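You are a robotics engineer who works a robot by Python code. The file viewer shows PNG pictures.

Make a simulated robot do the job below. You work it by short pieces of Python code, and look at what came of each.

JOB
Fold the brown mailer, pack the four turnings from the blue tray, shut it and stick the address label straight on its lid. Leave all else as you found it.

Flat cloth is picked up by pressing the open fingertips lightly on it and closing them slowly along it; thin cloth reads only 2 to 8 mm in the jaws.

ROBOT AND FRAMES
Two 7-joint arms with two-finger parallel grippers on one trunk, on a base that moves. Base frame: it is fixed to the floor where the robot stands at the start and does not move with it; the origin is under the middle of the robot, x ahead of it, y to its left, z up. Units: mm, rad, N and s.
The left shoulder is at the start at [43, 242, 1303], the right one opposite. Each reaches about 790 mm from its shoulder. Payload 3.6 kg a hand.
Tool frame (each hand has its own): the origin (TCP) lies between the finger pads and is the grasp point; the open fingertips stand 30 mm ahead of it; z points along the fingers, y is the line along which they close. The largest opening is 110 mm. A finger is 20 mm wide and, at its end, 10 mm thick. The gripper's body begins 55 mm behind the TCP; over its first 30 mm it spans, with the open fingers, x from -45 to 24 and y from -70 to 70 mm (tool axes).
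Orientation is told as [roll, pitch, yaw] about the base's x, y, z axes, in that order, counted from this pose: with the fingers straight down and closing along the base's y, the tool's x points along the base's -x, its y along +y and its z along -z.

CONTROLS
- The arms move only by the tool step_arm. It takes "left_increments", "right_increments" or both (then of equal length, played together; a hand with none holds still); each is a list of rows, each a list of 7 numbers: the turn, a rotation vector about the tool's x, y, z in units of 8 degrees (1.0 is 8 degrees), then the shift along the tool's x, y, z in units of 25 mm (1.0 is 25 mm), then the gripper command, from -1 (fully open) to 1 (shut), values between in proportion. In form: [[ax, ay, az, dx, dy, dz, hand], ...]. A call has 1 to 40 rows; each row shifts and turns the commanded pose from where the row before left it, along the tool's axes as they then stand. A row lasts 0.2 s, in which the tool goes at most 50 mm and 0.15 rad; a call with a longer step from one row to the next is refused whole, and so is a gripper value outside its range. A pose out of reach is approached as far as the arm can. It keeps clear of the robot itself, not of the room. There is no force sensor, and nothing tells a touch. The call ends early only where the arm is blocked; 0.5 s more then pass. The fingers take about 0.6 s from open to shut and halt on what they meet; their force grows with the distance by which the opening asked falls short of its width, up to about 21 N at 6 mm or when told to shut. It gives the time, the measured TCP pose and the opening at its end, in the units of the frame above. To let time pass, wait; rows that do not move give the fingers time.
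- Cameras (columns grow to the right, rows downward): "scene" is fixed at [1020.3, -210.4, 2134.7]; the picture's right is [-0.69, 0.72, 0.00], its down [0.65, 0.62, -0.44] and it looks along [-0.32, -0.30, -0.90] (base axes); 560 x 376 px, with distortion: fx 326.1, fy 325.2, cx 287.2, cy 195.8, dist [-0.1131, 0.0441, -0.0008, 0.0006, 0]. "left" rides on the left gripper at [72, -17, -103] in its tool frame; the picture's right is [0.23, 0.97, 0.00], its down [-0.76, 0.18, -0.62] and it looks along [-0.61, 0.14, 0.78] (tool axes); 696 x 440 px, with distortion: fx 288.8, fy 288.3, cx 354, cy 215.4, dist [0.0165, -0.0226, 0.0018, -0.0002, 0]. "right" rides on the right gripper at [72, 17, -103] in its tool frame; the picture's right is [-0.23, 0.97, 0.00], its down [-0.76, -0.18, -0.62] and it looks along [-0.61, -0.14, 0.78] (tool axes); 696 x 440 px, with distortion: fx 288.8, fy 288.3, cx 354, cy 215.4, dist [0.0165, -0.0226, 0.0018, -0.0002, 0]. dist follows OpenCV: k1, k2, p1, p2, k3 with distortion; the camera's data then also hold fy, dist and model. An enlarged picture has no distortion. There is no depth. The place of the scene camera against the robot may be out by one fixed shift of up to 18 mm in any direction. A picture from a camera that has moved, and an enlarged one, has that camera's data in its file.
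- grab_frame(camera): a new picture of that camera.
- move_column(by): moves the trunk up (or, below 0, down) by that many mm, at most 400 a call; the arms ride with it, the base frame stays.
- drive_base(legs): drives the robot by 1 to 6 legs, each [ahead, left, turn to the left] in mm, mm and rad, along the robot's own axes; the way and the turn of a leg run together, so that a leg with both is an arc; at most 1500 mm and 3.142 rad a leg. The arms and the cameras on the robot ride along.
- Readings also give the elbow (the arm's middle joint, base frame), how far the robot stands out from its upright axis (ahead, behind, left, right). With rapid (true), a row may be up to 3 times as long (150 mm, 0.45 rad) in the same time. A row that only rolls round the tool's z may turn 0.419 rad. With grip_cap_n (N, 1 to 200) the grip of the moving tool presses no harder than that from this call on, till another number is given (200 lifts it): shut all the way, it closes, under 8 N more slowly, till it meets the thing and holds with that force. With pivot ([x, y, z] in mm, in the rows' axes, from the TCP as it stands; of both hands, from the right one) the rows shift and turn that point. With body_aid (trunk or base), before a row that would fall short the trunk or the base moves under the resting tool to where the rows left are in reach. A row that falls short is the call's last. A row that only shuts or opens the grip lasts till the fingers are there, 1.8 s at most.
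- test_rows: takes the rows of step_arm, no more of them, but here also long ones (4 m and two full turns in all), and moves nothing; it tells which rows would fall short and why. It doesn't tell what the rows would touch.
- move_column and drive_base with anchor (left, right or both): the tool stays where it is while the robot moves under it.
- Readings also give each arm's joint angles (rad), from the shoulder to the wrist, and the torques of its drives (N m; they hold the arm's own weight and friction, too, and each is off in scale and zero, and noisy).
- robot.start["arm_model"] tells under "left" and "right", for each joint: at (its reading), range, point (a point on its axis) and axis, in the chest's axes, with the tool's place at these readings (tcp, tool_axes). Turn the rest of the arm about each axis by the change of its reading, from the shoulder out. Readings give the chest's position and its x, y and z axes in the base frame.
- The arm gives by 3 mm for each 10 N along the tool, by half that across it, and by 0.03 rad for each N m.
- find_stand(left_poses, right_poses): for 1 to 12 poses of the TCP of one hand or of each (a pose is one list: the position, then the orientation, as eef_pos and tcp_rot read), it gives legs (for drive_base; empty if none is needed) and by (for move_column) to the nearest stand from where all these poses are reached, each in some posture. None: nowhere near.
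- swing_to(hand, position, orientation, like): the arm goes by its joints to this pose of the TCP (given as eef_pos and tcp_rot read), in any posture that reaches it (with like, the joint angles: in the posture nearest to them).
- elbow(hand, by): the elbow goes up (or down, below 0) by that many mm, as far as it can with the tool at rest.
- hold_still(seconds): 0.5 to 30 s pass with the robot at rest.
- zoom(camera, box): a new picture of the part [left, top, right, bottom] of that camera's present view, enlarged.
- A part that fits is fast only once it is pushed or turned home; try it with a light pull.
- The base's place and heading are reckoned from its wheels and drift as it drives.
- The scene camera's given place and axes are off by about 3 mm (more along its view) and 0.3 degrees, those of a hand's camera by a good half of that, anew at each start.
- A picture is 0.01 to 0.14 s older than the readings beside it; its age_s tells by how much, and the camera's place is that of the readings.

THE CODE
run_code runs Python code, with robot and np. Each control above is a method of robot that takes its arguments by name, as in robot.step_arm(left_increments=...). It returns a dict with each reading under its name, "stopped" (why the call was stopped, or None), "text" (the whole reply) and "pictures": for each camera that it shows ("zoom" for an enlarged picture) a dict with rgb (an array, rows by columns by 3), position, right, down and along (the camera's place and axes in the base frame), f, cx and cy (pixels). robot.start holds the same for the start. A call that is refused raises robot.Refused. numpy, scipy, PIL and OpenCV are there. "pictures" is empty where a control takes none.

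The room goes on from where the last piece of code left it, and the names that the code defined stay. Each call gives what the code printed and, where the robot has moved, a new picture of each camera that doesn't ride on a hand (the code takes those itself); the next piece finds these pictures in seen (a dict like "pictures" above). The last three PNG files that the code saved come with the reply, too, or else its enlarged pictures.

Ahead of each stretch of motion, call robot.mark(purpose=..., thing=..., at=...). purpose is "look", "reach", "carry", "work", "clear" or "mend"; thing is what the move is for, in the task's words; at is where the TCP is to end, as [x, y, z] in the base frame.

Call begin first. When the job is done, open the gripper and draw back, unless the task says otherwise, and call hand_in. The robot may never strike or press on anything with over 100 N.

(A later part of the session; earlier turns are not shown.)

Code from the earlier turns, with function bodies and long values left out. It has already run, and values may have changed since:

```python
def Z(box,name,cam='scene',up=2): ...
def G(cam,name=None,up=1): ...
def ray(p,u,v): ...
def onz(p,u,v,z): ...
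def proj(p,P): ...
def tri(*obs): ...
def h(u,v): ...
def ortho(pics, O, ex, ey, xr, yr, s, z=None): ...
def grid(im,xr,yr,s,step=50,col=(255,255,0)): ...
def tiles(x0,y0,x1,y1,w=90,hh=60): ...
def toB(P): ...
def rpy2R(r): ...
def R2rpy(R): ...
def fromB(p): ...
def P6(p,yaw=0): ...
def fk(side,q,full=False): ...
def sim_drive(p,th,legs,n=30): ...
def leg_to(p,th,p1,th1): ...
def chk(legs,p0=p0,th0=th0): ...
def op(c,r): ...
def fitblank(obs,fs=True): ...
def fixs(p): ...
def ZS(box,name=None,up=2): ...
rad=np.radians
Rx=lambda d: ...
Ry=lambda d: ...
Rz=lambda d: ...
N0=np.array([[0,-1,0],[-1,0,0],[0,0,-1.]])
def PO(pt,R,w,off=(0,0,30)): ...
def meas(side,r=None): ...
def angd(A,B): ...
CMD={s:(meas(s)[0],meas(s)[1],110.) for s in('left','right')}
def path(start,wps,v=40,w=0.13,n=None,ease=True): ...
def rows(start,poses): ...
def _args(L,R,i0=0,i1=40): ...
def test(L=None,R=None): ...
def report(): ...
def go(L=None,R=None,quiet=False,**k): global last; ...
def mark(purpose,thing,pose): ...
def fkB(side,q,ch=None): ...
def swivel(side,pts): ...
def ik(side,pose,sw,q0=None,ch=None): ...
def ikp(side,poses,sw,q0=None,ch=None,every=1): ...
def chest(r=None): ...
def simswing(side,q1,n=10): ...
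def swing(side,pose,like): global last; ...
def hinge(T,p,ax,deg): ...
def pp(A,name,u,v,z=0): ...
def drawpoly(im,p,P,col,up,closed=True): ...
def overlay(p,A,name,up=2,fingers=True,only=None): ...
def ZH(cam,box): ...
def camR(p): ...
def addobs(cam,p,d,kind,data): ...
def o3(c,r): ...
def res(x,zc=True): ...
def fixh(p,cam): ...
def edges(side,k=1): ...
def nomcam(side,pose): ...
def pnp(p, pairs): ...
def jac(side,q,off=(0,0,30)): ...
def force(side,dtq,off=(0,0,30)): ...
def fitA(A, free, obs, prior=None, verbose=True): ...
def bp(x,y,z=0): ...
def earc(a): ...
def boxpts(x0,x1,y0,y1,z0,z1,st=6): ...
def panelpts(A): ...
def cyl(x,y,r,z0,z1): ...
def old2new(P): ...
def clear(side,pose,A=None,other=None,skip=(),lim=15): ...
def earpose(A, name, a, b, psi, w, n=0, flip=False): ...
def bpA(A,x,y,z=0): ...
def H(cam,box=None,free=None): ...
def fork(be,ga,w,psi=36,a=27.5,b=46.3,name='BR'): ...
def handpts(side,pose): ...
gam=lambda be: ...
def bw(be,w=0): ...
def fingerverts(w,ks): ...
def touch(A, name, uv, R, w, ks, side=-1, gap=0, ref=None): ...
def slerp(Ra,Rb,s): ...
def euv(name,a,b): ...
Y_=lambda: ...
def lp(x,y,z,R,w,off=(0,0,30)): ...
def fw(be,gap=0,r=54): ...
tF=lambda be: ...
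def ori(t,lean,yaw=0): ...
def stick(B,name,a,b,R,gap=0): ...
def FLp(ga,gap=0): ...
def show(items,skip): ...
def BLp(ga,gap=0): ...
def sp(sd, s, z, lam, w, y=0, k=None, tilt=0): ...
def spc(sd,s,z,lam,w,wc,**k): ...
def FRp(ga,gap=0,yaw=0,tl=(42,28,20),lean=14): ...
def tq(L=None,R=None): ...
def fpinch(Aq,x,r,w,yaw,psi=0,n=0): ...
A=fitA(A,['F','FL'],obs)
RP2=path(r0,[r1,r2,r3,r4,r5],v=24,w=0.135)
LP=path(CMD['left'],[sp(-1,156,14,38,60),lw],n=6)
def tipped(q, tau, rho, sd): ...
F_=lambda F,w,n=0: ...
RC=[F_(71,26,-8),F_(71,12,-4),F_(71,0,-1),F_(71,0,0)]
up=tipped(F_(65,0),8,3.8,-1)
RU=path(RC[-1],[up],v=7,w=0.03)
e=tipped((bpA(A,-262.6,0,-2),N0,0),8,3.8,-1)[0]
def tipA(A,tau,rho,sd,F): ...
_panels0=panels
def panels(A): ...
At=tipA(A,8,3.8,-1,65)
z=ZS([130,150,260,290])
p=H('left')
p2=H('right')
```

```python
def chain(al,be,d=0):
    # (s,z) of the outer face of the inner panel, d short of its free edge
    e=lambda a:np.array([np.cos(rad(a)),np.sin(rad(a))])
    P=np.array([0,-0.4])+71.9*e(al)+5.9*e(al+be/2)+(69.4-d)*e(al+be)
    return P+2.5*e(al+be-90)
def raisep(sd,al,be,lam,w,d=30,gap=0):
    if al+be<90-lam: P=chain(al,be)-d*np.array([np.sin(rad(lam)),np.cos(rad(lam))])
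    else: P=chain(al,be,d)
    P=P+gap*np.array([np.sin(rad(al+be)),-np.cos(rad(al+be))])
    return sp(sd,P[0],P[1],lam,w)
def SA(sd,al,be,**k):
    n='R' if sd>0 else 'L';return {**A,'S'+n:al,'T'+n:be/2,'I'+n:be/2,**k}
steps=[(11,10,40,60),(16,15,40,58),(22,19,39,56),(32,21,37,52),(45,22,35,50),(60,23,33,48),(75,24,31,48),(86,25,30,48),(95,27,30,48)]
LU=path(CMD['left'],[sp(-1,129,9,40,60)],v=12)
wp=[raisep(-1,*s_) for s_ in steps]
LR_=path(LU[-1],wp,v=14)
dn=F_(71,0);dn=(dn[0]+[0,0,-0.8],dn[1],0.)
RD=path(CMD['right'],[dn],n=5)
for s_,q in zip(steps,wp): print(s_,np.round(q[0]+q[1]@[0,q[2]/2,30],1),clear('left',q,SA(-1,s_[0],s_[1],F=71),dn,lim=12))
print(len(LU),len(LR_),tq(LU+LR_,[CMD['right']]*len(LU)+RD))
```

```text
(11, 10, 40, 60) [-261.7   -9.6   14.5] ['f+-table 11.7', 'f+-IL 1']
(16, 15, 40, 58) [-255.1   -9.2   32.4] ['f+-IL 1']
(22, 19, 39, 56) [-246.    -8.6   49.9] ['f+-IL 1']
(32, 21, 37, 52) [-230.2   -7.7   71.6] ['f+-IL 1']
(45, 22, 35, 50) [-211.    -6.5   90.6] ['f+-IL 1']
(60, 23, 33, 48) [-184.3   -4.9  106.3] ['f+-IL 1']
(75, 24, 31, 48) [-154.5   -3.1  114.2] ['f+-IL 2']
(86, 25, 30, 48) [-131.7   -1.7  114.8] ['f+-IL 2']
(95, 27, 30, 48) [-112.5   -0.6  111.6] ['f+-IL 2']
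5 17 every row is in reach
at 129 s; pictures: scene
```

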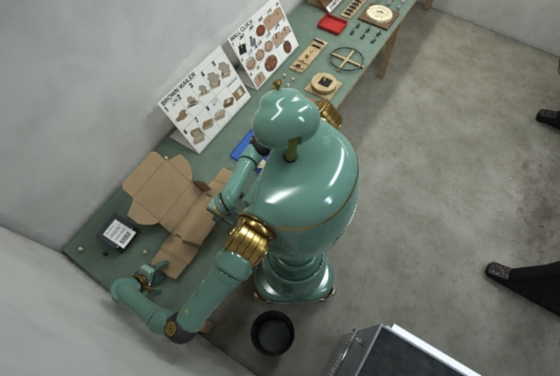

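```python
LL_=path(CMD['left'],[sp(-1,131,9,40,60)]+wp[:6],v=13)
k0=next(i for i,q in enumerate(LL_) if (q[0]+q[1]@[0,q[2]/2,30])[0]>-271)
print(k0,len(LL_))
mark('work','left side wall of the mailer (raise)',LL_[-1])
go(LL_,[CMD['right']]*(k0+1)+RD)
A['F']=71
At=SA(-1,60,23)
z=ZS([130,150,260,290]);overlay(z,At,'z1.png')
p=H('left');overlay(p,At,'z2.png')
```

```text
2 14
left tcp [-181.    -4.4  144. ] tip [-164.7   -3.5  118.8] err [-0.4  0.3 -0.5] rot err [-0.3  0.   0.1] w 49.3 / 48.0 elbow [-381. -280.  335.]
   q [0.55, 1.21, -0.703, 1.876, 2.162, -1.47, 0.824] tq [9.43, 8.76, 5.79, 2.29, 0.68, 0.46, 0.04]
right tcp [  9.1 -87.9  55. ] tip [  8.5 -78.   26.7] err [ 1.6 -0.4  0.7] rot err [0.2 0.  0.1] w 2.5 / 0.0 elbow [295. -98. 213.]
   q [0.815, -0.155, -1.6, 1.63, 1.201, -2.196, 0.906] tq [7.63, -6.76, 4.88, 3.88, -0.27, 0.14, -0.22]
t 132.3 stopped None chest [ 150.2 -337.9  439.6]
at 132 s; pictures: scene, z1.png, z2.png
```

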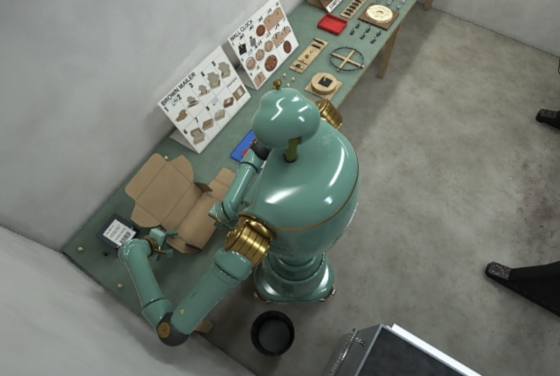

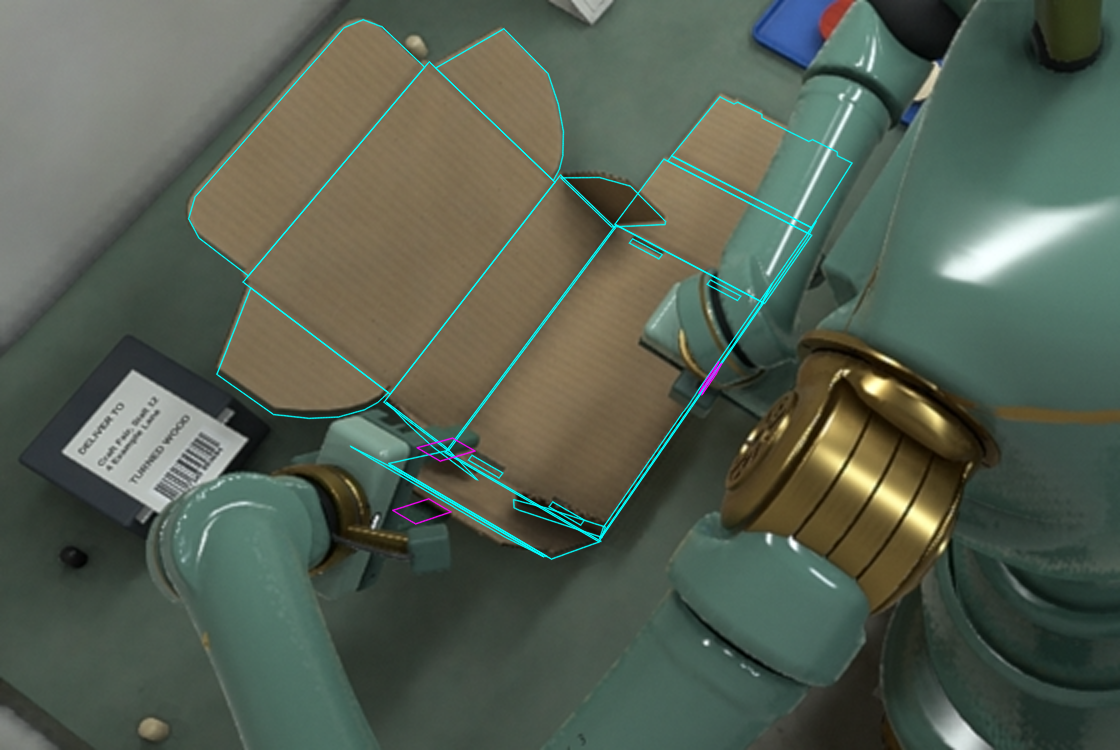

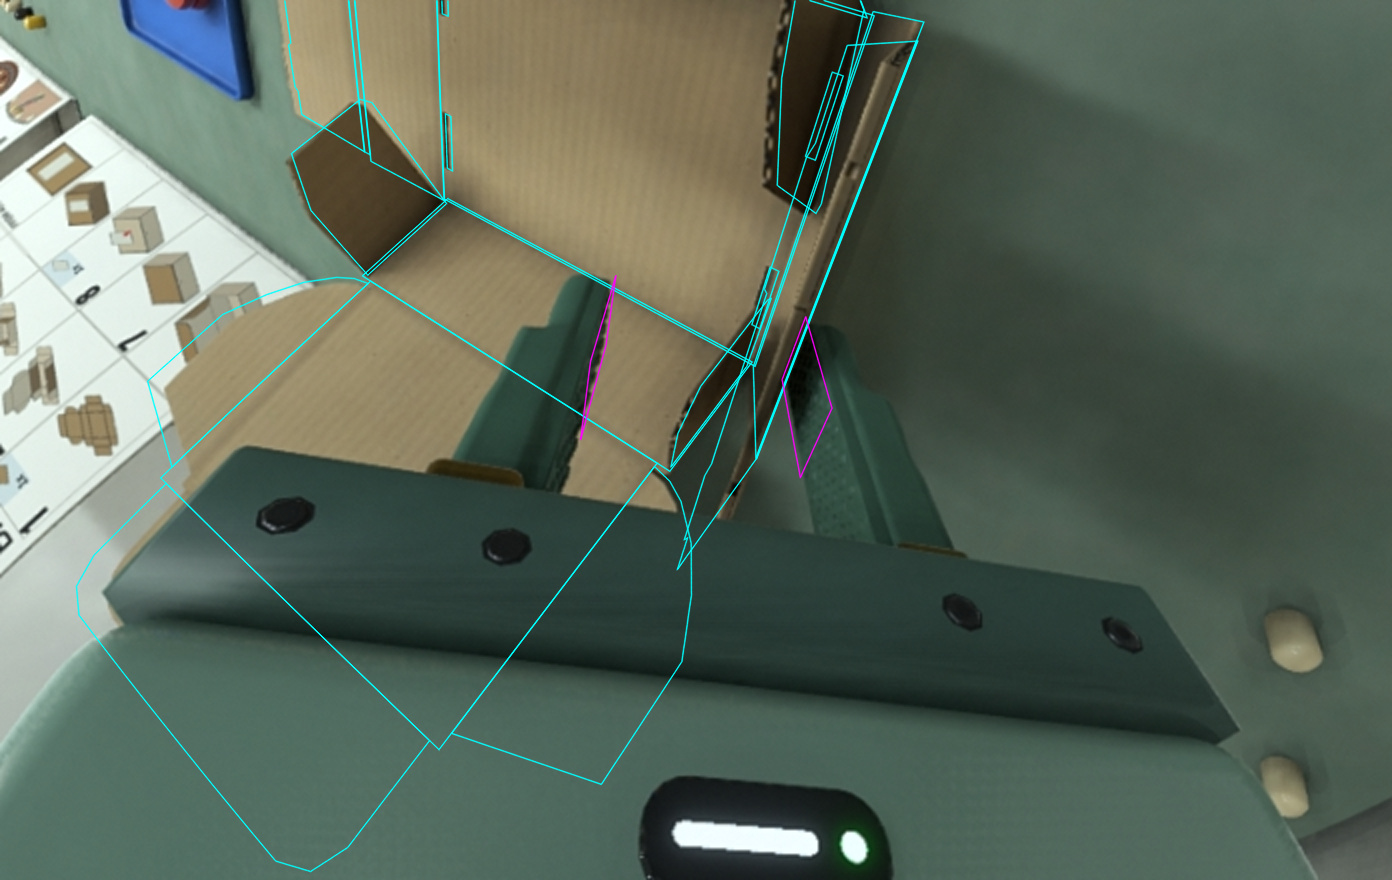

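```python
obs=[(p,h(888,62),'IL',(-260.5,-67.7)),(p,h(915,22),'SL',(-185.8,-74.8)),(z,h(503,544),'IL',(-260.5,-67.7)),(z,h(546,554),'SL',(-185.8,-74.8)),(p,h(797,308),'IL',(-260.5,-24))]
B=fitA(At,['SL','IL'],obs[:4])
steps=[(78,16,31,48),(90,18,30,48),(100,22,30,48)]
L4=path(CMD['left'],[raisep(-1,*s_,d=34) for s_ in steps],v=14)
print(clear('left',L4[-1],SA(-1,100,22),CMD['right'],lim=15))
go(L4)
At=SA(-1,100,22,FL=110,BL=110)
z=ZS([130,150,260,290]);overlay(z,At,'z1.png')
p=H('left');overlay(p,At,'z2.png')
p2=H('right');overlay(p2,At,'z3.png')
```

```text
{'SL': 61.4, 'IL': 3.6} res [ 1.2 -0.4  0.4 -0.2 -0.6 -0.  -1.5  1.4  0.5  1.  -4.1 -1.6]
['f+-IL 2']
left tcp [-103.3   -1.1  146.6] tip [-88.4  -0.1 120.6] err [-0.9 -1.2  1.4] rot err [0.2 0.2 0.2] w 49.4 / 48.0 elbow [-359. -245.  306.]
   q [0.656, 1.058, -0.808, 2.019, 1.957, -1.508, 1.143] tq [10.08, 6.41, 4.93, 3.36, 0.67, 0.64, 0.16]
right tcp [  9.1 -88.   55. ] tip [  8.4 -78.1  26.7] err [ 1.6 -0.5  0.7] rot err [0.2 0.1 0.1] w 2.5 / 0.0 elbow [295. -98. 213.]
   q [0.815, -0.155, -1.6, 1.63, 1.201, -2.196, 0.906] tq [8.09, -7.05, 5.05, 3.81, -0.21, -0.18, -0.13]
t 134.3 stopped None chest [ 150.2 -338.1  439.6]
at 134 s; pictures: scene, z1.png, z2.png, z3.png
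```

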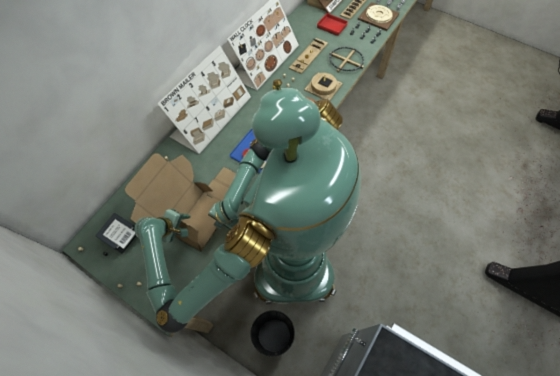

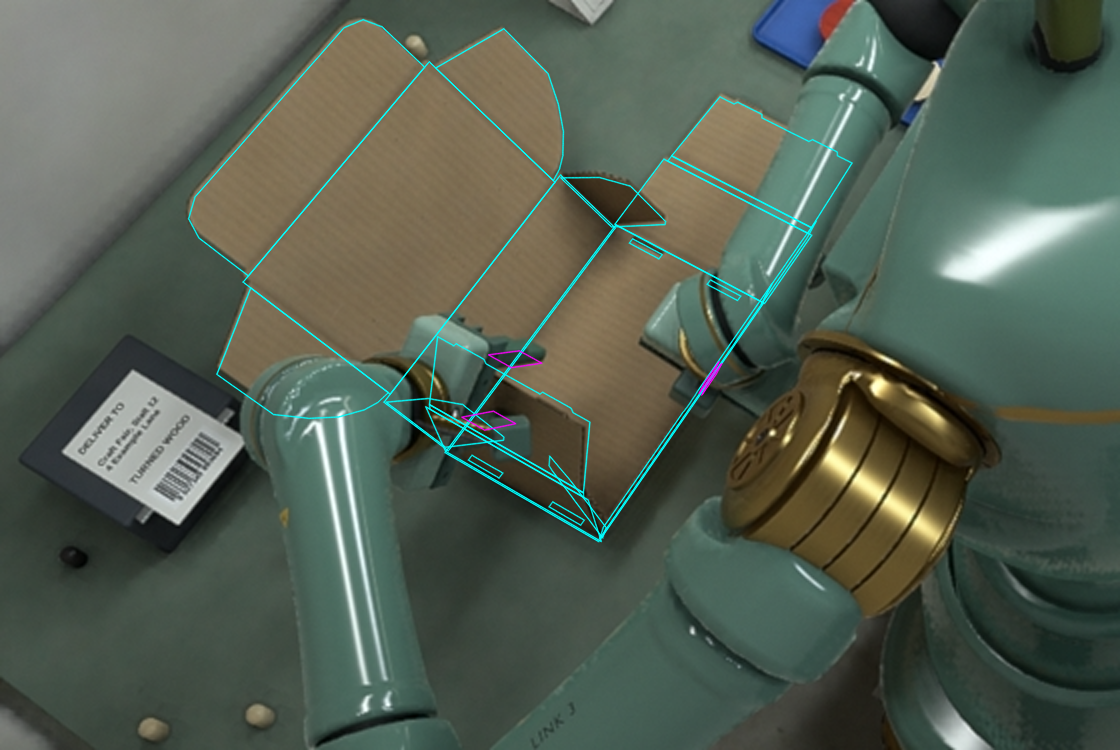

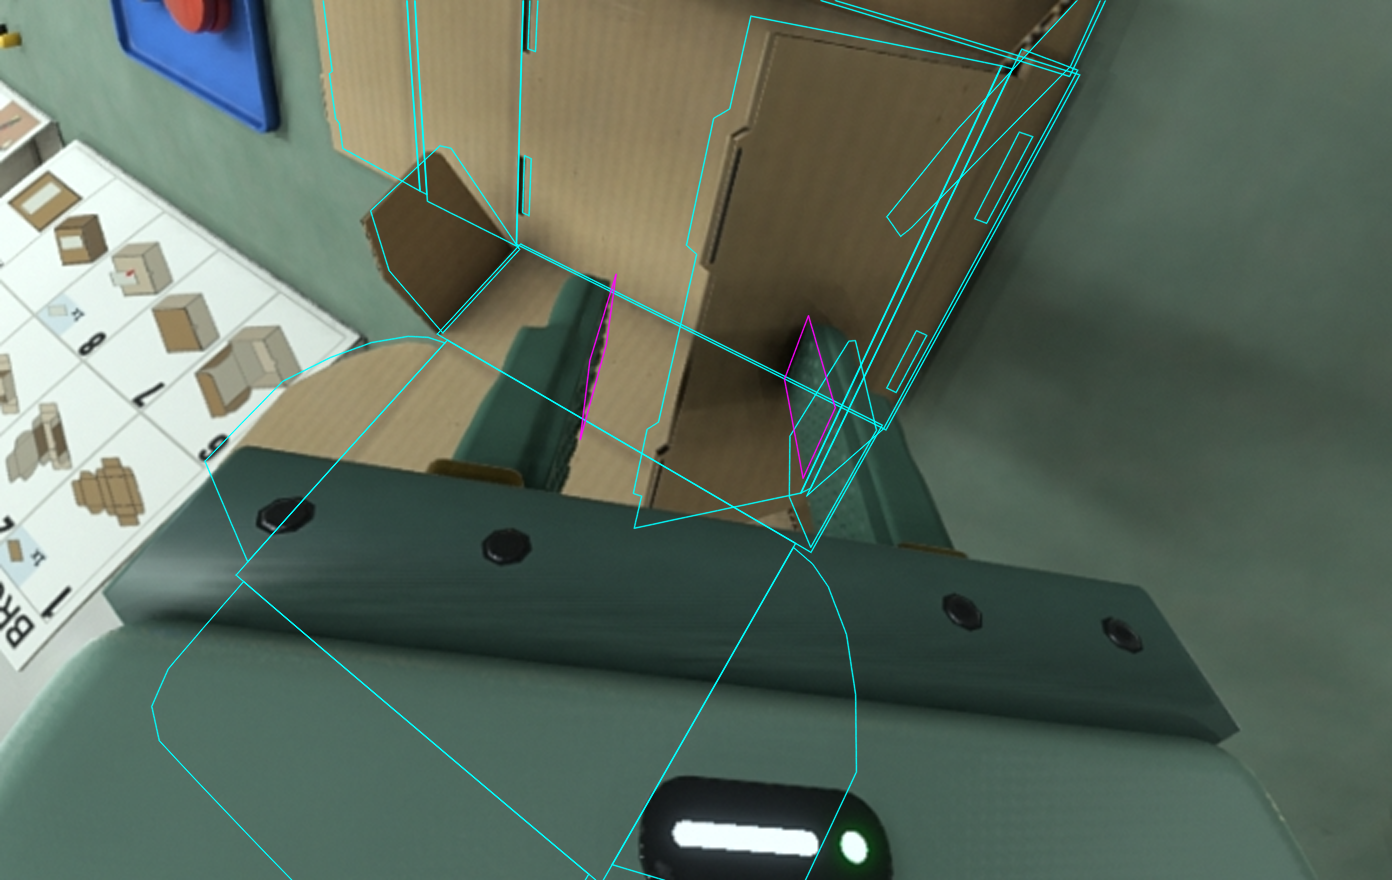

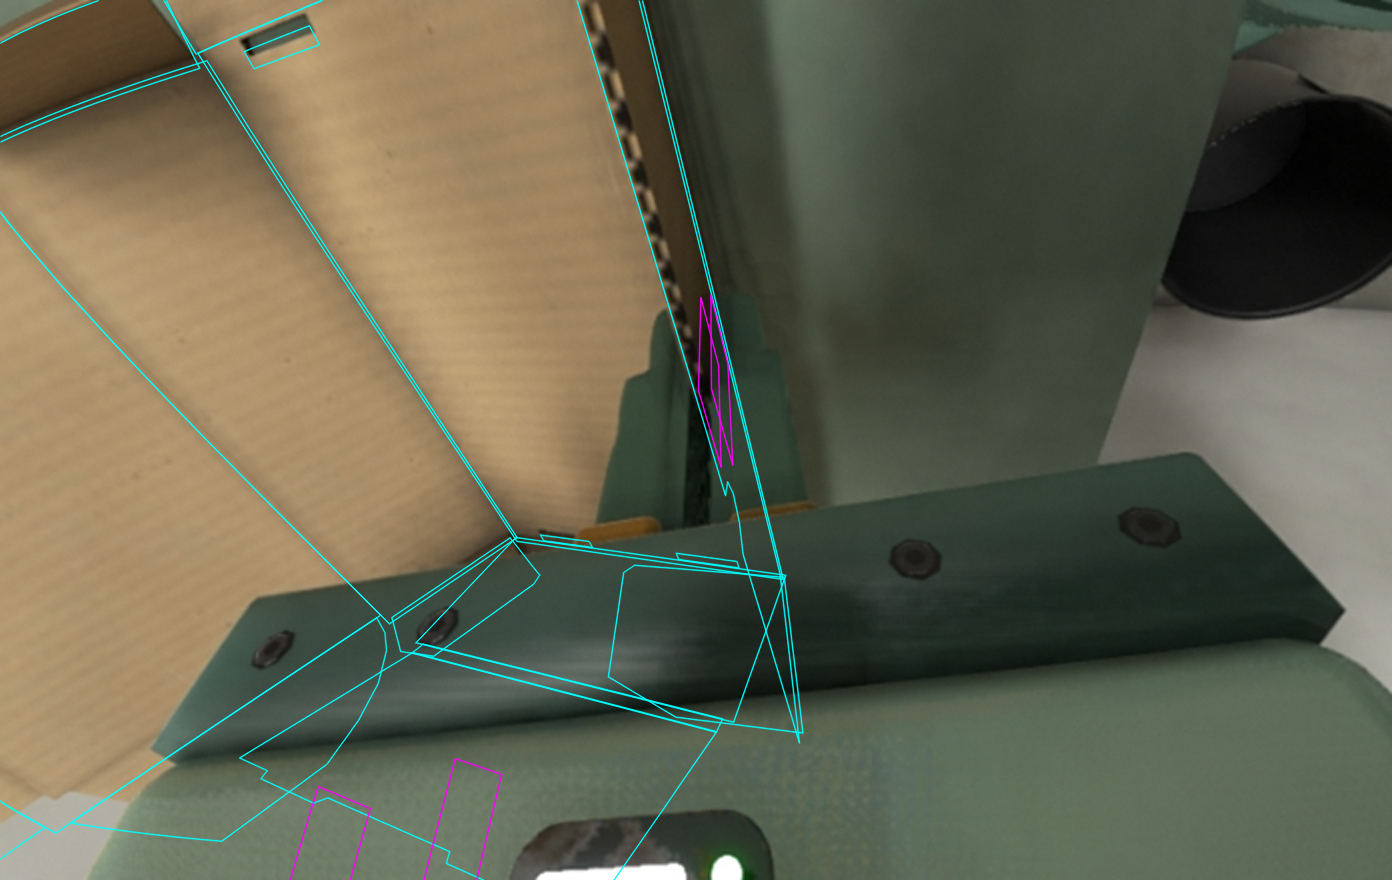

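```python
A.update(SL=62,TL=0,IL=0,F=58,FL=76)
G_=lambda F,w,n=0,r=30,x=-35: fpinch({**A,'F':F},x,r,w,-90,n=n)
def spy(q,dy): return (q[0]+Y_()@np.array([0,dy,0.]),q[1],q[2])
e1=[raisep(-1,88,14,30,48,d=34),raisep(-1,75,8,30,48,d=34),spy(raisep(-1,63,2,28,50,d=34),-6),spy(raisep(-1,54,0,24,56,d=30),-36)]
a1=lp(-172,-104,116,Ry(-16)@Rx(6)@Rz(-14)@N0,58)
a2=lp(-112,-124,104,Ry(-6)@Rx(12)@Rz(-58)@N0,58)
wpL=e1+[a1,a2,G_(72,58,-17,80),G_(72,52,-15,60),G_(72,42,-11,30)]
LH=path(CMD['left'],wpL,v=24,w=0.135)
r_o=[F_(71,12,-4),F_(71,30,-9),fpinch({**A,'F':71},26,56,50,90,n=-14),fpinch({**A,'F':71},36,82,54,84,n=-16)]
b1=lp(100,-128,82,Ry(8)@Rx(10)@Rz(44)@N0,30)
b2=lp(150,-132,56,Ry(14)@Rx(6)@Rz(10)@N0,4)
b3=lp(163,-131,34,Ry(16)@Rx(5)@N0,0)
RH=[CMD['right']]*7+path(CMD['right'],r_o+[b1,b2,b3],v=22,w=0.135)
n=max(len(LH),len(RH));print(len(LH),len(RH))
for i in range(n):
    l=LH[min(i,len(LH)-1)];q=RH[min(i,len(RH)-1)]
    print(i,np.round(l[0]+l[1][:,2]*30),clear('left',l,A,q,lim=12),'|',np.round(q[0]+q[1][:,2]*30),clear('right',q,A,lim=12))
print(tq(LH,RH))
```

```text
23 24
0 [-99.   0. 122.] [] | [  7. -78.  26.] ['f+-F -0', 'f--F 5']
1 [-122.   -1.  124.] [] | [  7. -78.  26.] ['f+-F -0', 'f--F 5']
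2 [-145.   -3.  122.] ['f+-IL 12'] | [  7. -78.  26.] ['f+-F -0', 'f--F 5']
3 [-167.   -9.  113.] ['f+-IL -1'] | [  7. -78.  26.] ['f+-F -0', 'f--F 5']
4 [-182.  -25.  105.] [] | [  7. -78.  26.] ['f+-F -0', 'f--F 5']
5 [-188.  -47.  101.] [] | [  7. -78.  26.] ['f+-F -0', 'f--F 5']
6 [-189.  -73.  106.] [] | [  7. -78.  26.] ['f+-F -0', 'f--F 5']
7 [-189.  -98.  113.] [] | [  7. -87.  24.] ['f+-F 8', 'f--F 11']
8 [-189. -110.  116.] [] | [  8. -98.  42.] []
9 [-186. -115.  115.] [] | [  13. -106.   63.] []
10 [-179. -119.  114.] [] | [  23. -110.   72.] []
11 [-169. -123.  112.] [] | [  32. -112.   76.] []
12 [-157. -125.  110.] [] | [  43. -113.   78.] []
13 [-144. -126.  107.] [] | [  54. -115.   80.] []
14 [-131. -126.  105.] [] | [  66. -116.   81.] []
15 [-115. -125.  101.] [] | [  77. -117.   82.] []
16 [ -94. -123.   95.] [] | [  87. -117.   82.] []
17 [ -73. -120.   88.] [] | [  98. -118.   79.] []
18 [ -57. -116.   79.] [] | [ 108. -118.   75.] []
19 [ -52. -111.   66.] [] | [ 118. -118.   68.] []
20 [ -53. -101.   44.] [] | [ 128. -118.   61.] ['f--FR 10']
21 [-53. -94.  30.] [] | [ 138. -118.   51.] ['f+-FR 12', 'f--FR 12']
22 [-53. -91.  23.] [] | [ 144. -117.   39.] []
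23 [-53. -91.  23.] [] | [ 146. -116.   34.] []
left hand would fall short: row 13, 14, 15, 16 (row 13: joint 4 at its end (1 is at the shoulder); short by 13.0 mm and 0.122 rad; the last pose is in reach with the trunk moved by 200.0 mm; with body_aid the robot looks for a pla
at 134 s; pictures: scene
```

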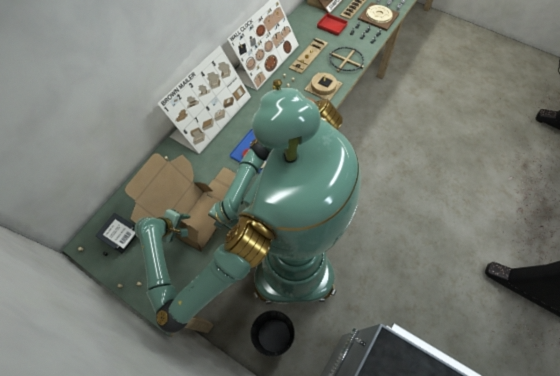

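```python
a1=lp(-172,-102,108,Ry(-16)@Rx(0)@Rz(-14)@N0,58)
a2=lp(-112,-116,92,Ry(-8)@Rx(0)@Rz(-58)@N0,58)
a3=lp(-44,-113,76,Rx(5)@Rz(-88)@N0,56)
a4=lp(-35,-107,52,Rx(12)@Rz(-90)@N0,52)
wpL=e1+[a1,a2,a3,a4,G_(72,42,-11,30)]
LH=path(CMD['left'],wpL,v=24,w=0.135)
n=max(len(LH),len(RH));print(len(LH),len(RH))
for i in range(6,n):
    l=LH[min(i,len(LH)-1)];q=RH[min(i,len(RH)-1)]
    print(i,np.round(l[0]+l[1][:,2]*30),clear('left',l,A,q,lim=12))
print(tq(LH,RH))
```

```text
23 24
6 [-189.  -70.  103.] []
7 [-189.  -96.  107.] []
8 [-190. -108.  108.] []
9 [-186. -111.  107.] []
10 [-178. -114.  105.] []
11 [-168. -116.  102.] ['f+-IL 8']
12 [-156. -117.   99.] ['f+-IL 10']
13 [-142. -118.   95.] []
14 [-130. -118.   92.] []
15 [-115. -117.   89.] []
16 [ -98. -116.   87.] []
17 [ -80. -114.   84.] []
18 [ -66. -112.   79.] []
19 [ -56. -108.   67.] []
20 [ -53. -102.   44.] []
21 [-53. -95.  30.] []
22 [-53. -91.  23.] []
23 [-53. -91.  23.] []
right hand would fall short: row 11, 12, 13, 14 (row 11: the arm would meet the robot's body; short by 13.0 mm and 0.087 rad; another posture of the arm reaches the last pose; with body_aid the robot looks for a place from which t
at 134 s; pictures: scene
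```

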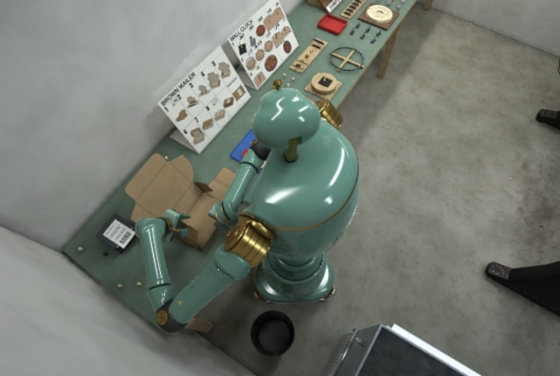

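```python
a1=lp(-172,-106,108,Ry(-16)@Rx(0)@Rz(-14)@N0,54)
a2=lp(-112,-120,92,Ry(-8)@Rx(0)@Rz(-58)@N0,54)
wpL=e1+[a1,a2,a3,a4,G_(72,42,-11,30)]
LH=path(CMD['left'],wpL,v=24,w=0.135)
r_o=[F_(71,12,-4),F_(71,30,-9),lp(27,-106,50,Rx(14)@Rz(90)@N0,48),lp(42,-106,76,Rx(7)@Rz(82)@N0,50)]
b1=lp(105,-97,86,Ry(7)@Rx(2)@Rz(42)@N0,24)
b3=lp(163,-92,86,Ry(14)@Rx(0)@N0,0)
RH=[CMD['right']]*7+path(CMD['right'],r_o+[b1,b3],v=22,w=0.135)
n=max(len(LH),len(RH));print(len(LH),len(RH))
for i in range(6,n):
    l=LH[min(i,len(LH)-1)];q=RH[min(i,len(RH)-1)]
    print(i,np.round(l[0]+l[1][:,2]*30),clear('left',l,A,q,lim=12),'|',np.round(q[0]+q[1][:,2]*30),clear('right',q,A,lim=12))
print(tq(LH,RH))
```

```text
23 23
6 [-189.  -71.  103.] [] | [  7. -78.  26.] ['f+-F -0', 'f--F 5']
7 [-189.  -98.  106.] [] | [  8. -87.  24.] ['f+-F 8', 'f--F 11']
8 [-189. -112.  108.] [] | [  9. -98.  44.] []
9 [-186. -115.  107.] [] | [  15. -100.   65.] []
10 [-179. -118.  105.] [] | [ 27. -98.  77.] []
11 [-169. -120.  102.] [] | [ 38. -96.  80.] []
12 [-156. -121.   99.] [] | [ 49. -93.  83.] []
13 [-143. -122.   96.] [] | [ 61. -91.  84.] []
14 [-130. -122.   92.] [] | [ 73. -88.  85.] []
15 [-116. -121.   90.] [] | [ 84. -86.  86.] []
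16 [ -99. -119.   87.] [] | [ 94. -85.  86.] []
17 [ -81. -116.   84.] [] | [105. -83.  86.] []
18 [ -66. -112.   79.] [] | [115. -81.  86.] []
19 [ -56. -108.   67.] [] | [125. -80.  86.] []
20 [ -53. -102.   44.] [] | [135. -79.  86.] []
21 [-53. -95.  30.] [] | [141. -78.  86.] []
22 [-53. -91.  23.] [] | [144. -77.  86.] []
every row is in reach
at 134 s; pictures: scene
```

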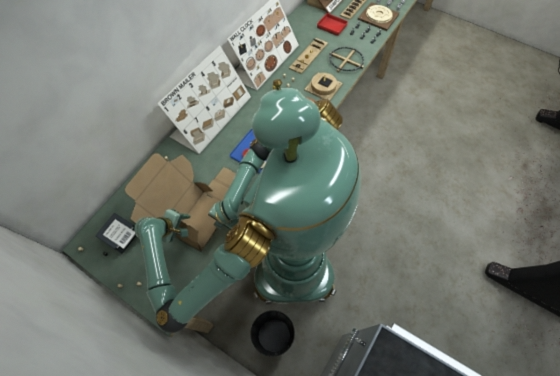

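```python
LH=path(CMD['left'],e1+[a1,a2,a3],v=24,w=0.135)
RH=[CMD['right']]*6+path(CMD['right'],r_o+[b1,b3],v=24,w=0.14)
print(len(LH),len(RH),tq(LH,RH))
mark('reach','front wall and right front ear of the mailer',LH[-1])
go(LH,RH)
z=ZS([130,150,260,290]);overlay(z,A,'z1.png')
p=H('left');overlay(p,A,'z2.png')
p2=H('right');overlay(p2,A,'z3.png')
```

```text
20 22 every row is in reach
left tcp [ -60.1 -113.2  104.2] tip [ -60.2 -110.7   74.3] err [ 1.   0.1 -1.7] rot err [-0.2 -0.1  0.1] w 54.7 / 56.0 elbow [-324. -240.  253.]
   q [0.562, 0.883, -1.075, 2.468, 1.548, -2.185, 0.536] tq [6.98, 5.07, 3.58, 3.76, -0.07, -0.03, 0.08]
right tcp [150.6 -76.  114.2] tip [143.4 -76.5  85.1] err [-0.8  0.8 -0.9] rot err [ 0.1 -0.1  0.1] w 0.0 / 0.0 elbow [ 467. -103.  207.]
   q [0.703, 0.389, -1.173, 2.189, 1.581, -2.15, 2.227] tq [8.51, -1.46, 5.09, 3.57, -0.07, 0.32, -0.07]
t 139.2 stopped None chest [ 150.7 -337.5  439.5]
at 139 s; pictures: scene, z1.png, z2.png, z3.png
```

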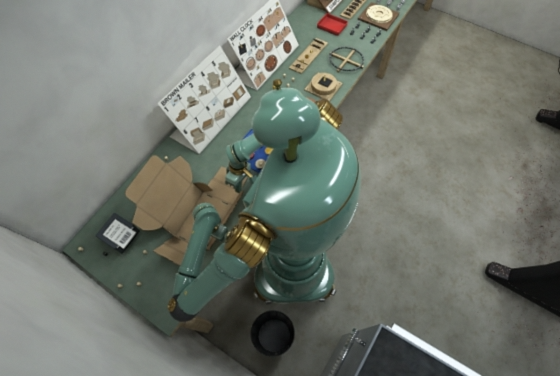

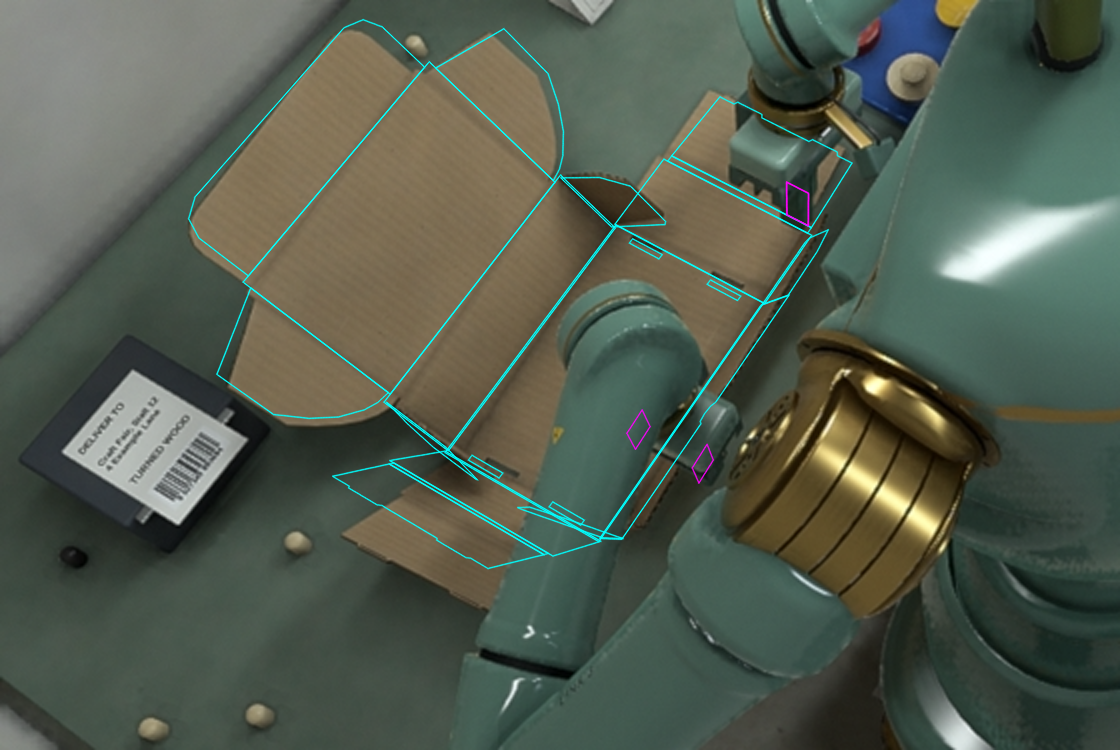

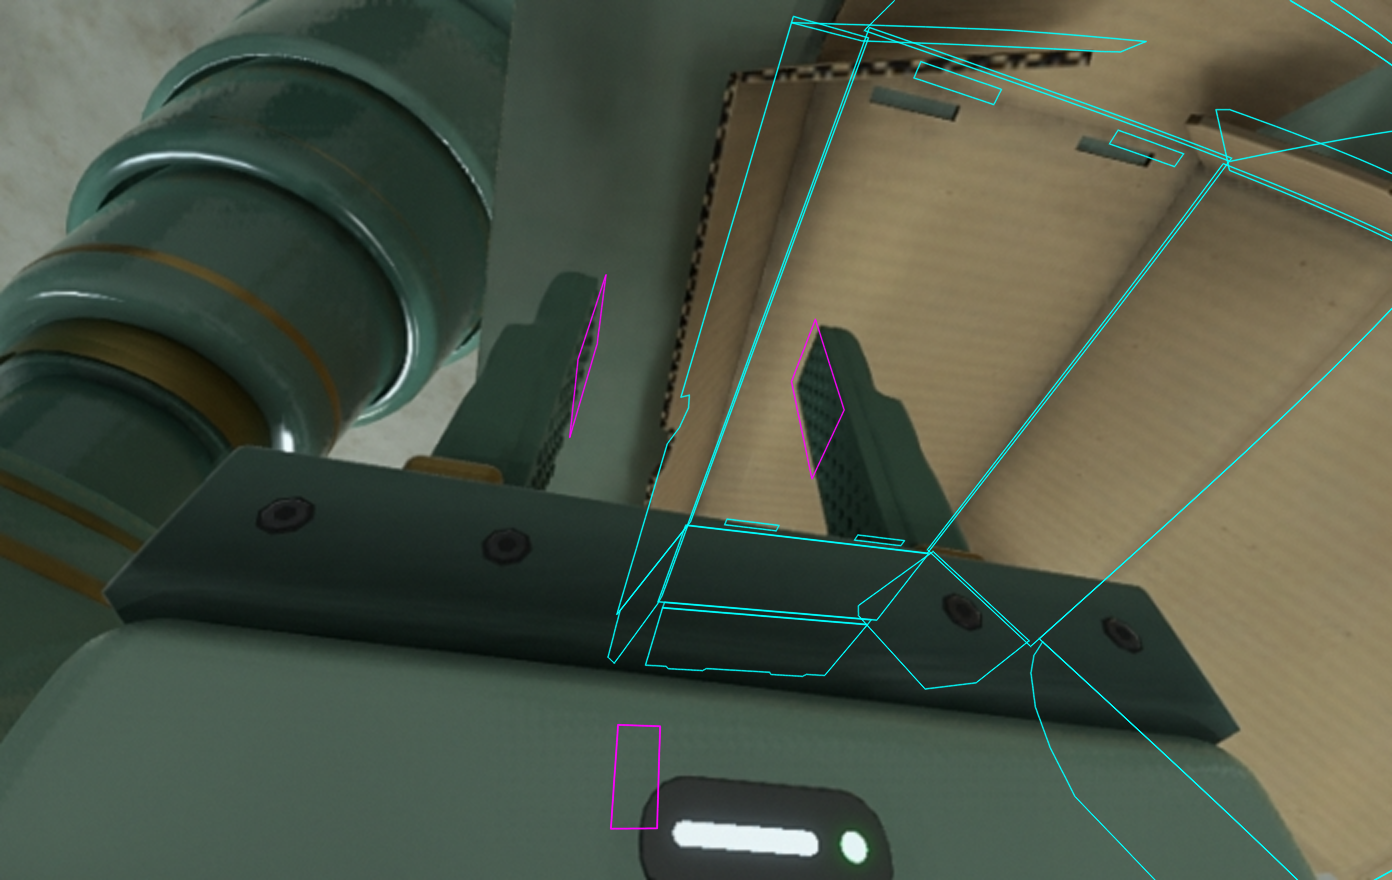

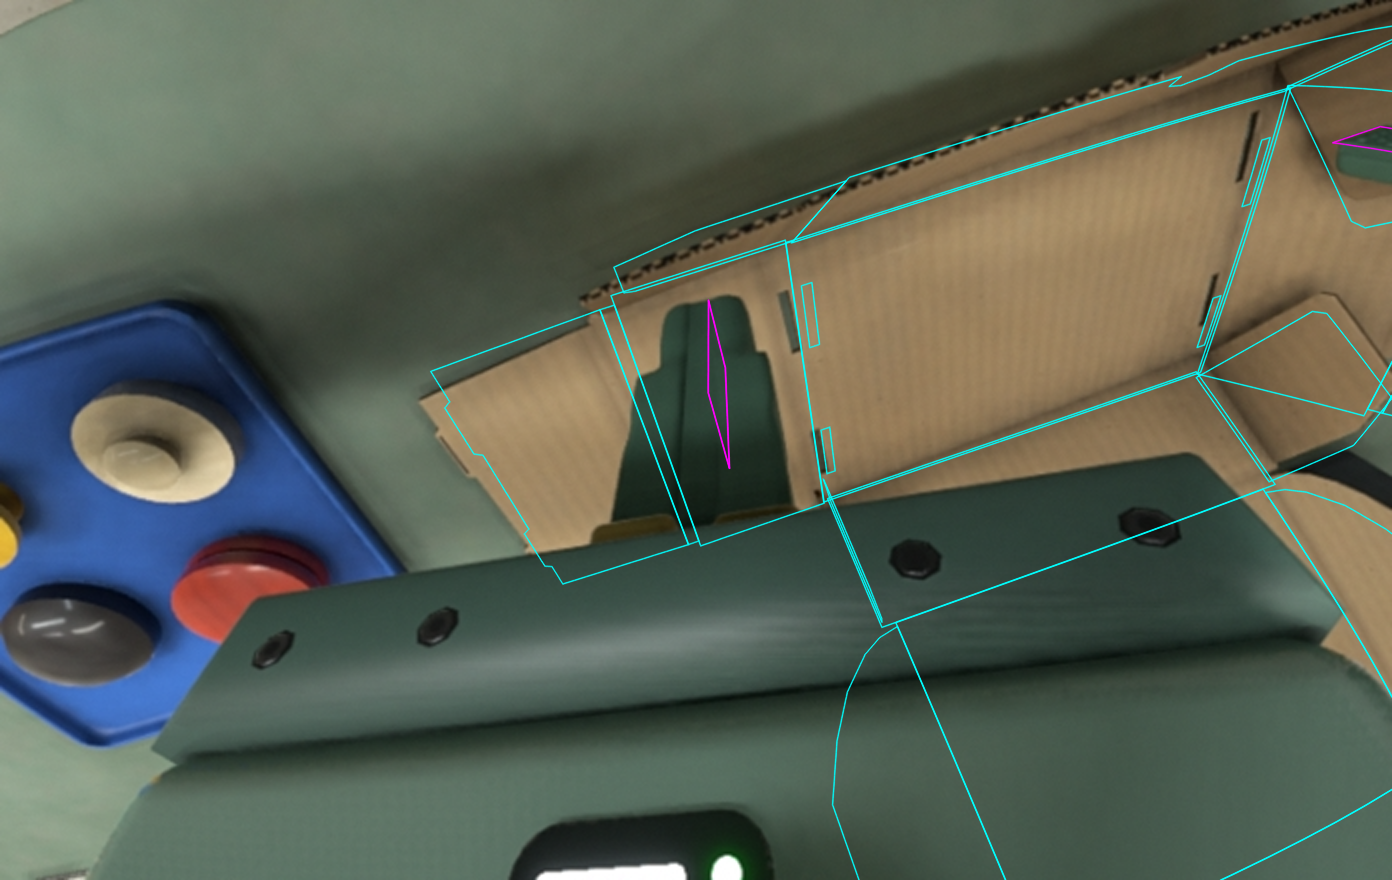

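```python
obs=[(p,h(873,94),'floor',(-108.3,-54)),(p,h(956,114),'floor',(-108.3,-24)),(p,h(1078,143),'floor',(-108.3,24)),(p,h(1150,161),'floor',(-108.3,54)),(p,h(735,79),'F',(-112,-144.3)),(p,h(1090,63),'FL',(-180.7,-126.3)),
(p2,h(783,291),'floor',(108.3,-54)),(p2,h(796,351),'floor',(108.3,-24)),(p2,h(1256,113),'floor',(-108.3,-54)),(p2,h(1240,181),'floor',(-108.3,-24)),(p2,h(419,400),'IR',(260.5,-67.7)),(p2,h(1318,294),'BL',(-176.5,76.7)),(p2,h(1270,468),'BL',(-112,141.7)),
(z,h(343,537),'IL',(-260.5,67.7)),(z,h(402,494),'SL',(-185.8,74.8)),(z,h(711,91),'IR',(260.5,67.7))]
A=fitA({**A,'SL':35},['x','y','yaw','F','FL','B','BL','SL','IL'],obs)
overlay(z,A,'z1.png');overlay(p,A,'z2.png');overlay(p2,A,'z3.png')
```

```text
{'x': -17.0, 'y': -0.9, 'yaw': 6.9, 'F': 62.3, 'FL': 73.8, 'B': 54.5, 'BL': 77.9, 'SL': 43.5, 'IL': 4.3} res [ 0.5 -1.6 -0.6  0.4 -1.4 -0.7  0.4 -0.9 -0.7  0.5 -1.2 -1.1 -0.6  0.8  0.1  0.5 -1.1 -0.8 -0.3  0.5  0.3 -0.5  0.5  0.5  0.3  0.3 -0.3  0.4  0.7 -0.2  0.5 -0.2  0.1 -0.   0.4  0.4 -0.6 -1.1 -0.5
 -1.4  2.4  1.2 -1.1  1.5  0.7  1.   0.3  0.5]
at 139 s; pictures: z1.png, z2.png, z3.png
```

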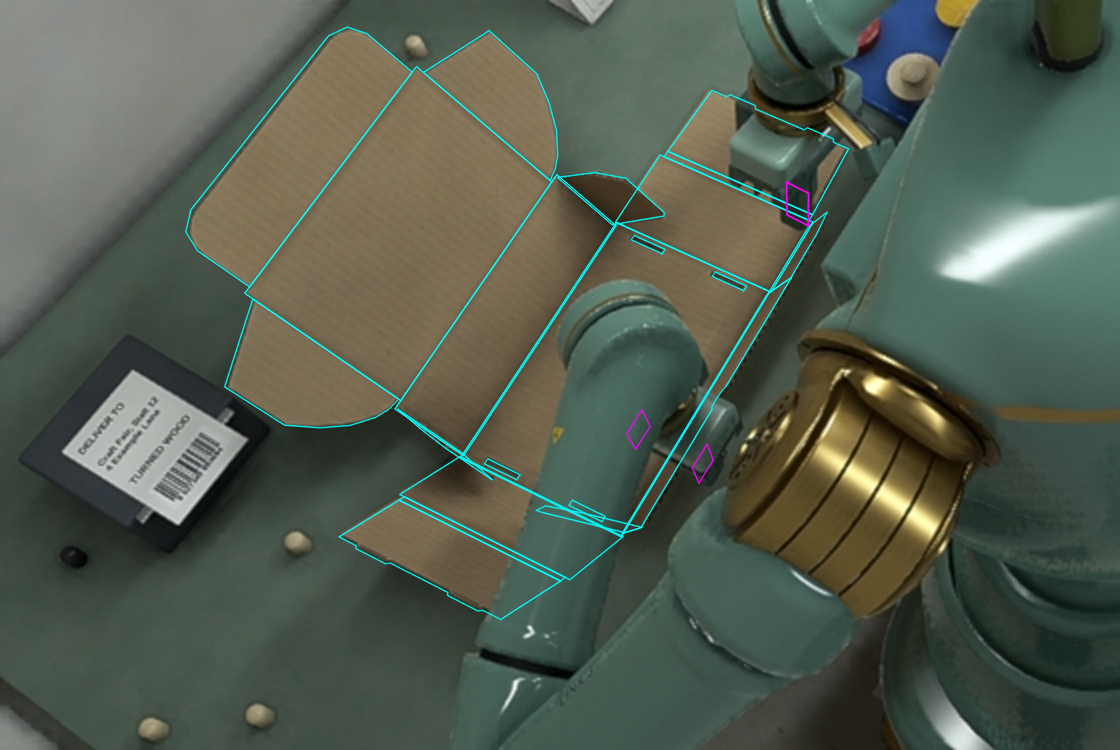

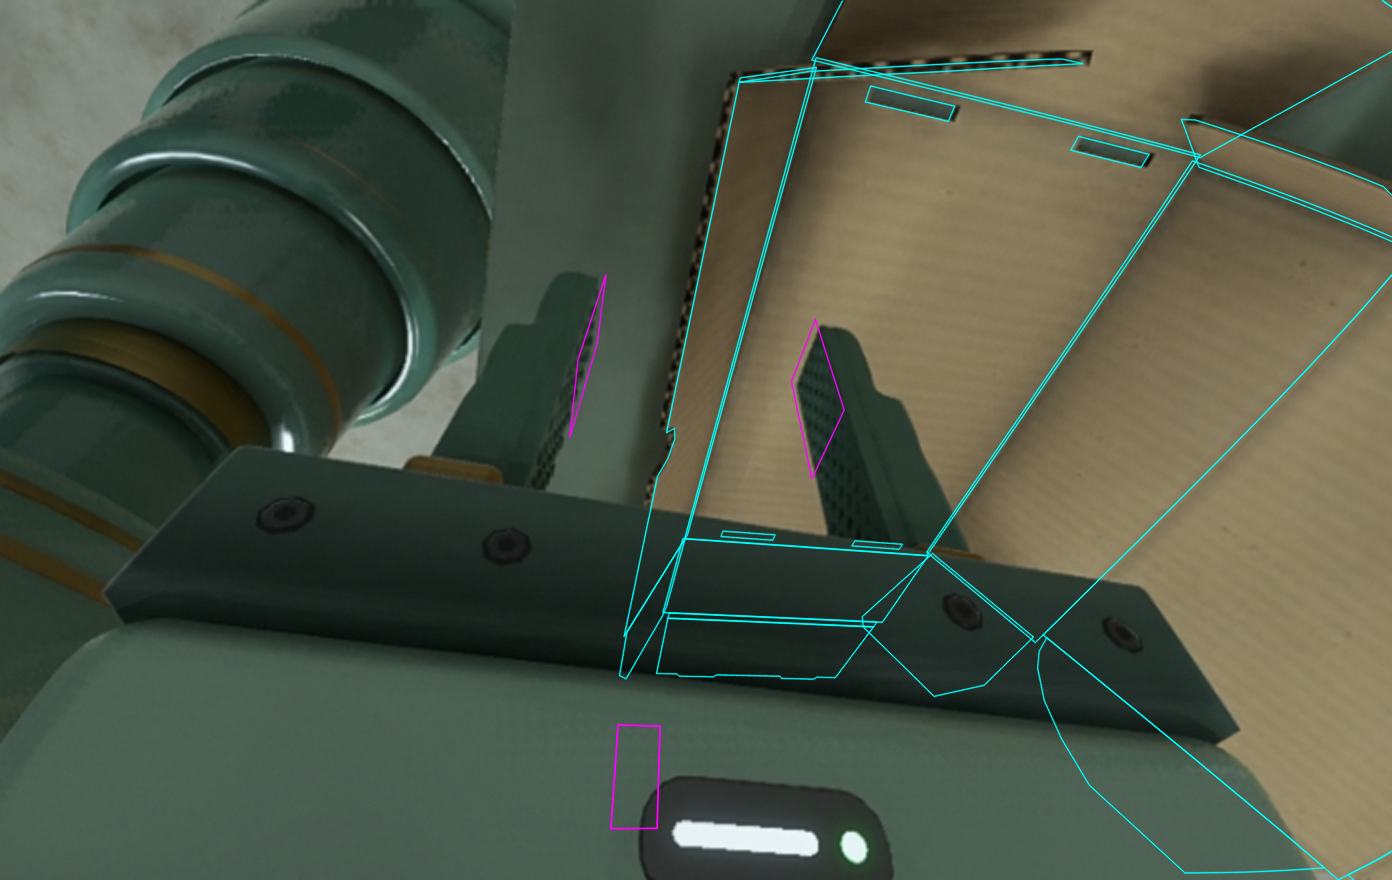

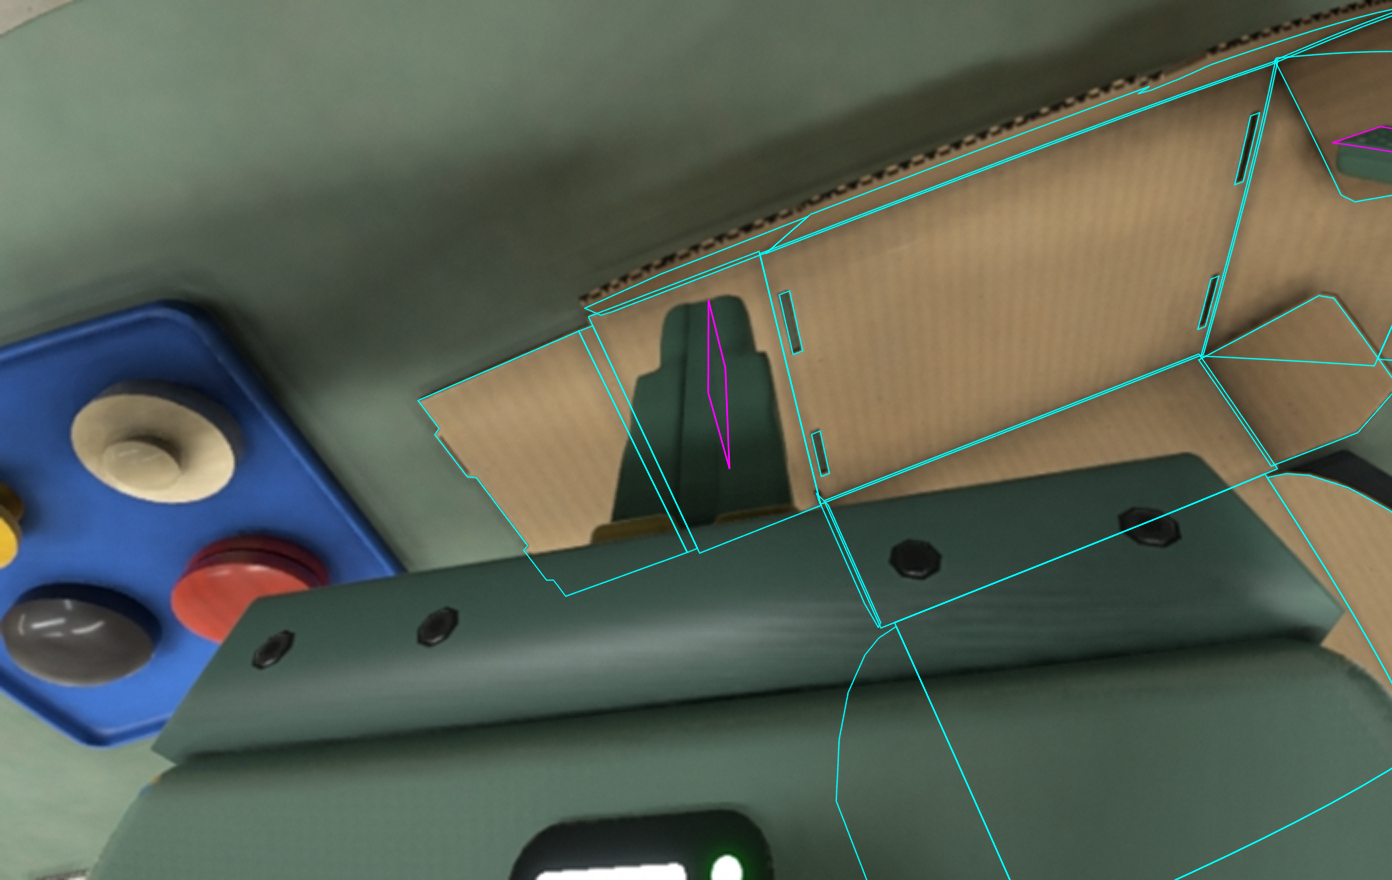

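```python
A.update(F=60,B=56)
LG=path(CMD['left'],[lp(-35,-107,52,Rx(12)@Rz(-90)@N0,52),G_(72,42,-10,30)],v=18)
LG+=[G_(73,26,-7),G_(74,12,-3),G_(75,0,-1),G_(76,0,0),G_(78,0,0)]
hd=G_(78,0,0);hd=(hd[0]+[0,0,-0.8],hd[1],0.);LG+=[hd]
def FRp(ga,gap=0):
    B={**A,'F':78,'FR':ga}
    return stick(B,'FR',float(np.interp(ga,[0,150],[50,47])),float(np.interp(ga,[0,90],[30,24])),ori(float(np.interp(ga,[0,60,150],[10,10,8])),float(np.interp(ga,[0,150],[14,24]))),gap),B
q0=FRp(0,7)[0];q0h=(q0[0]+q0[1][:,2]*-52,q0[1],0.)
RG=[CMD['right']]*(len(LG)-4)+path(CMD['right'],[q0h],n=4)
RS=path(q0h,[q0]+[FRp(g)[0] for g in(8,25,45,65,85,105,125,142,156)],v=14)
for g in(0,45,90,125,156):
    q,Bq=FRp(g);print(g,np.round(q[0]+q[1][:,2]*30),clear('right',q,Bq,hd,lim=14))
print(np.round(q0h[0]+q0h[1][:,2]*30),clear('right',q0h,{**A,'F':74},hd,lim=14))
for q in LG[:6]: print(np.round(q[0]+q[1][:,2]*30),clear('left',q,A,lim=12))
print(len(LG),len(RS),tq(LG,RG+RS))
```

```text
0 [156. -74.  25.] ['f+-FR 0', 'f--FR 1']
45 [147. -38.  30.] ['f+-FR 1', 'f--FR 7']
90 [110. -18.  32.] ['f+-FR 0', 'f--FR 10']
125 [ 84. -22.  32.] ['f+-FR 1', 'f--FR 7']
156 [ 64. -40.  28.] ['f+-FR 0', 'f--FR 3']
[170. -88.  73.] []
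[ -54. -112.   71.] []
[ -42. -112.   61.] []
[ -39. -111.   50.] []
[ -39. -106.   38.] []
[ -40. -100.   28.] []
[-40. -98.  24.] []
12 16 every row is in reach
at 139 s; pictures: scene
```

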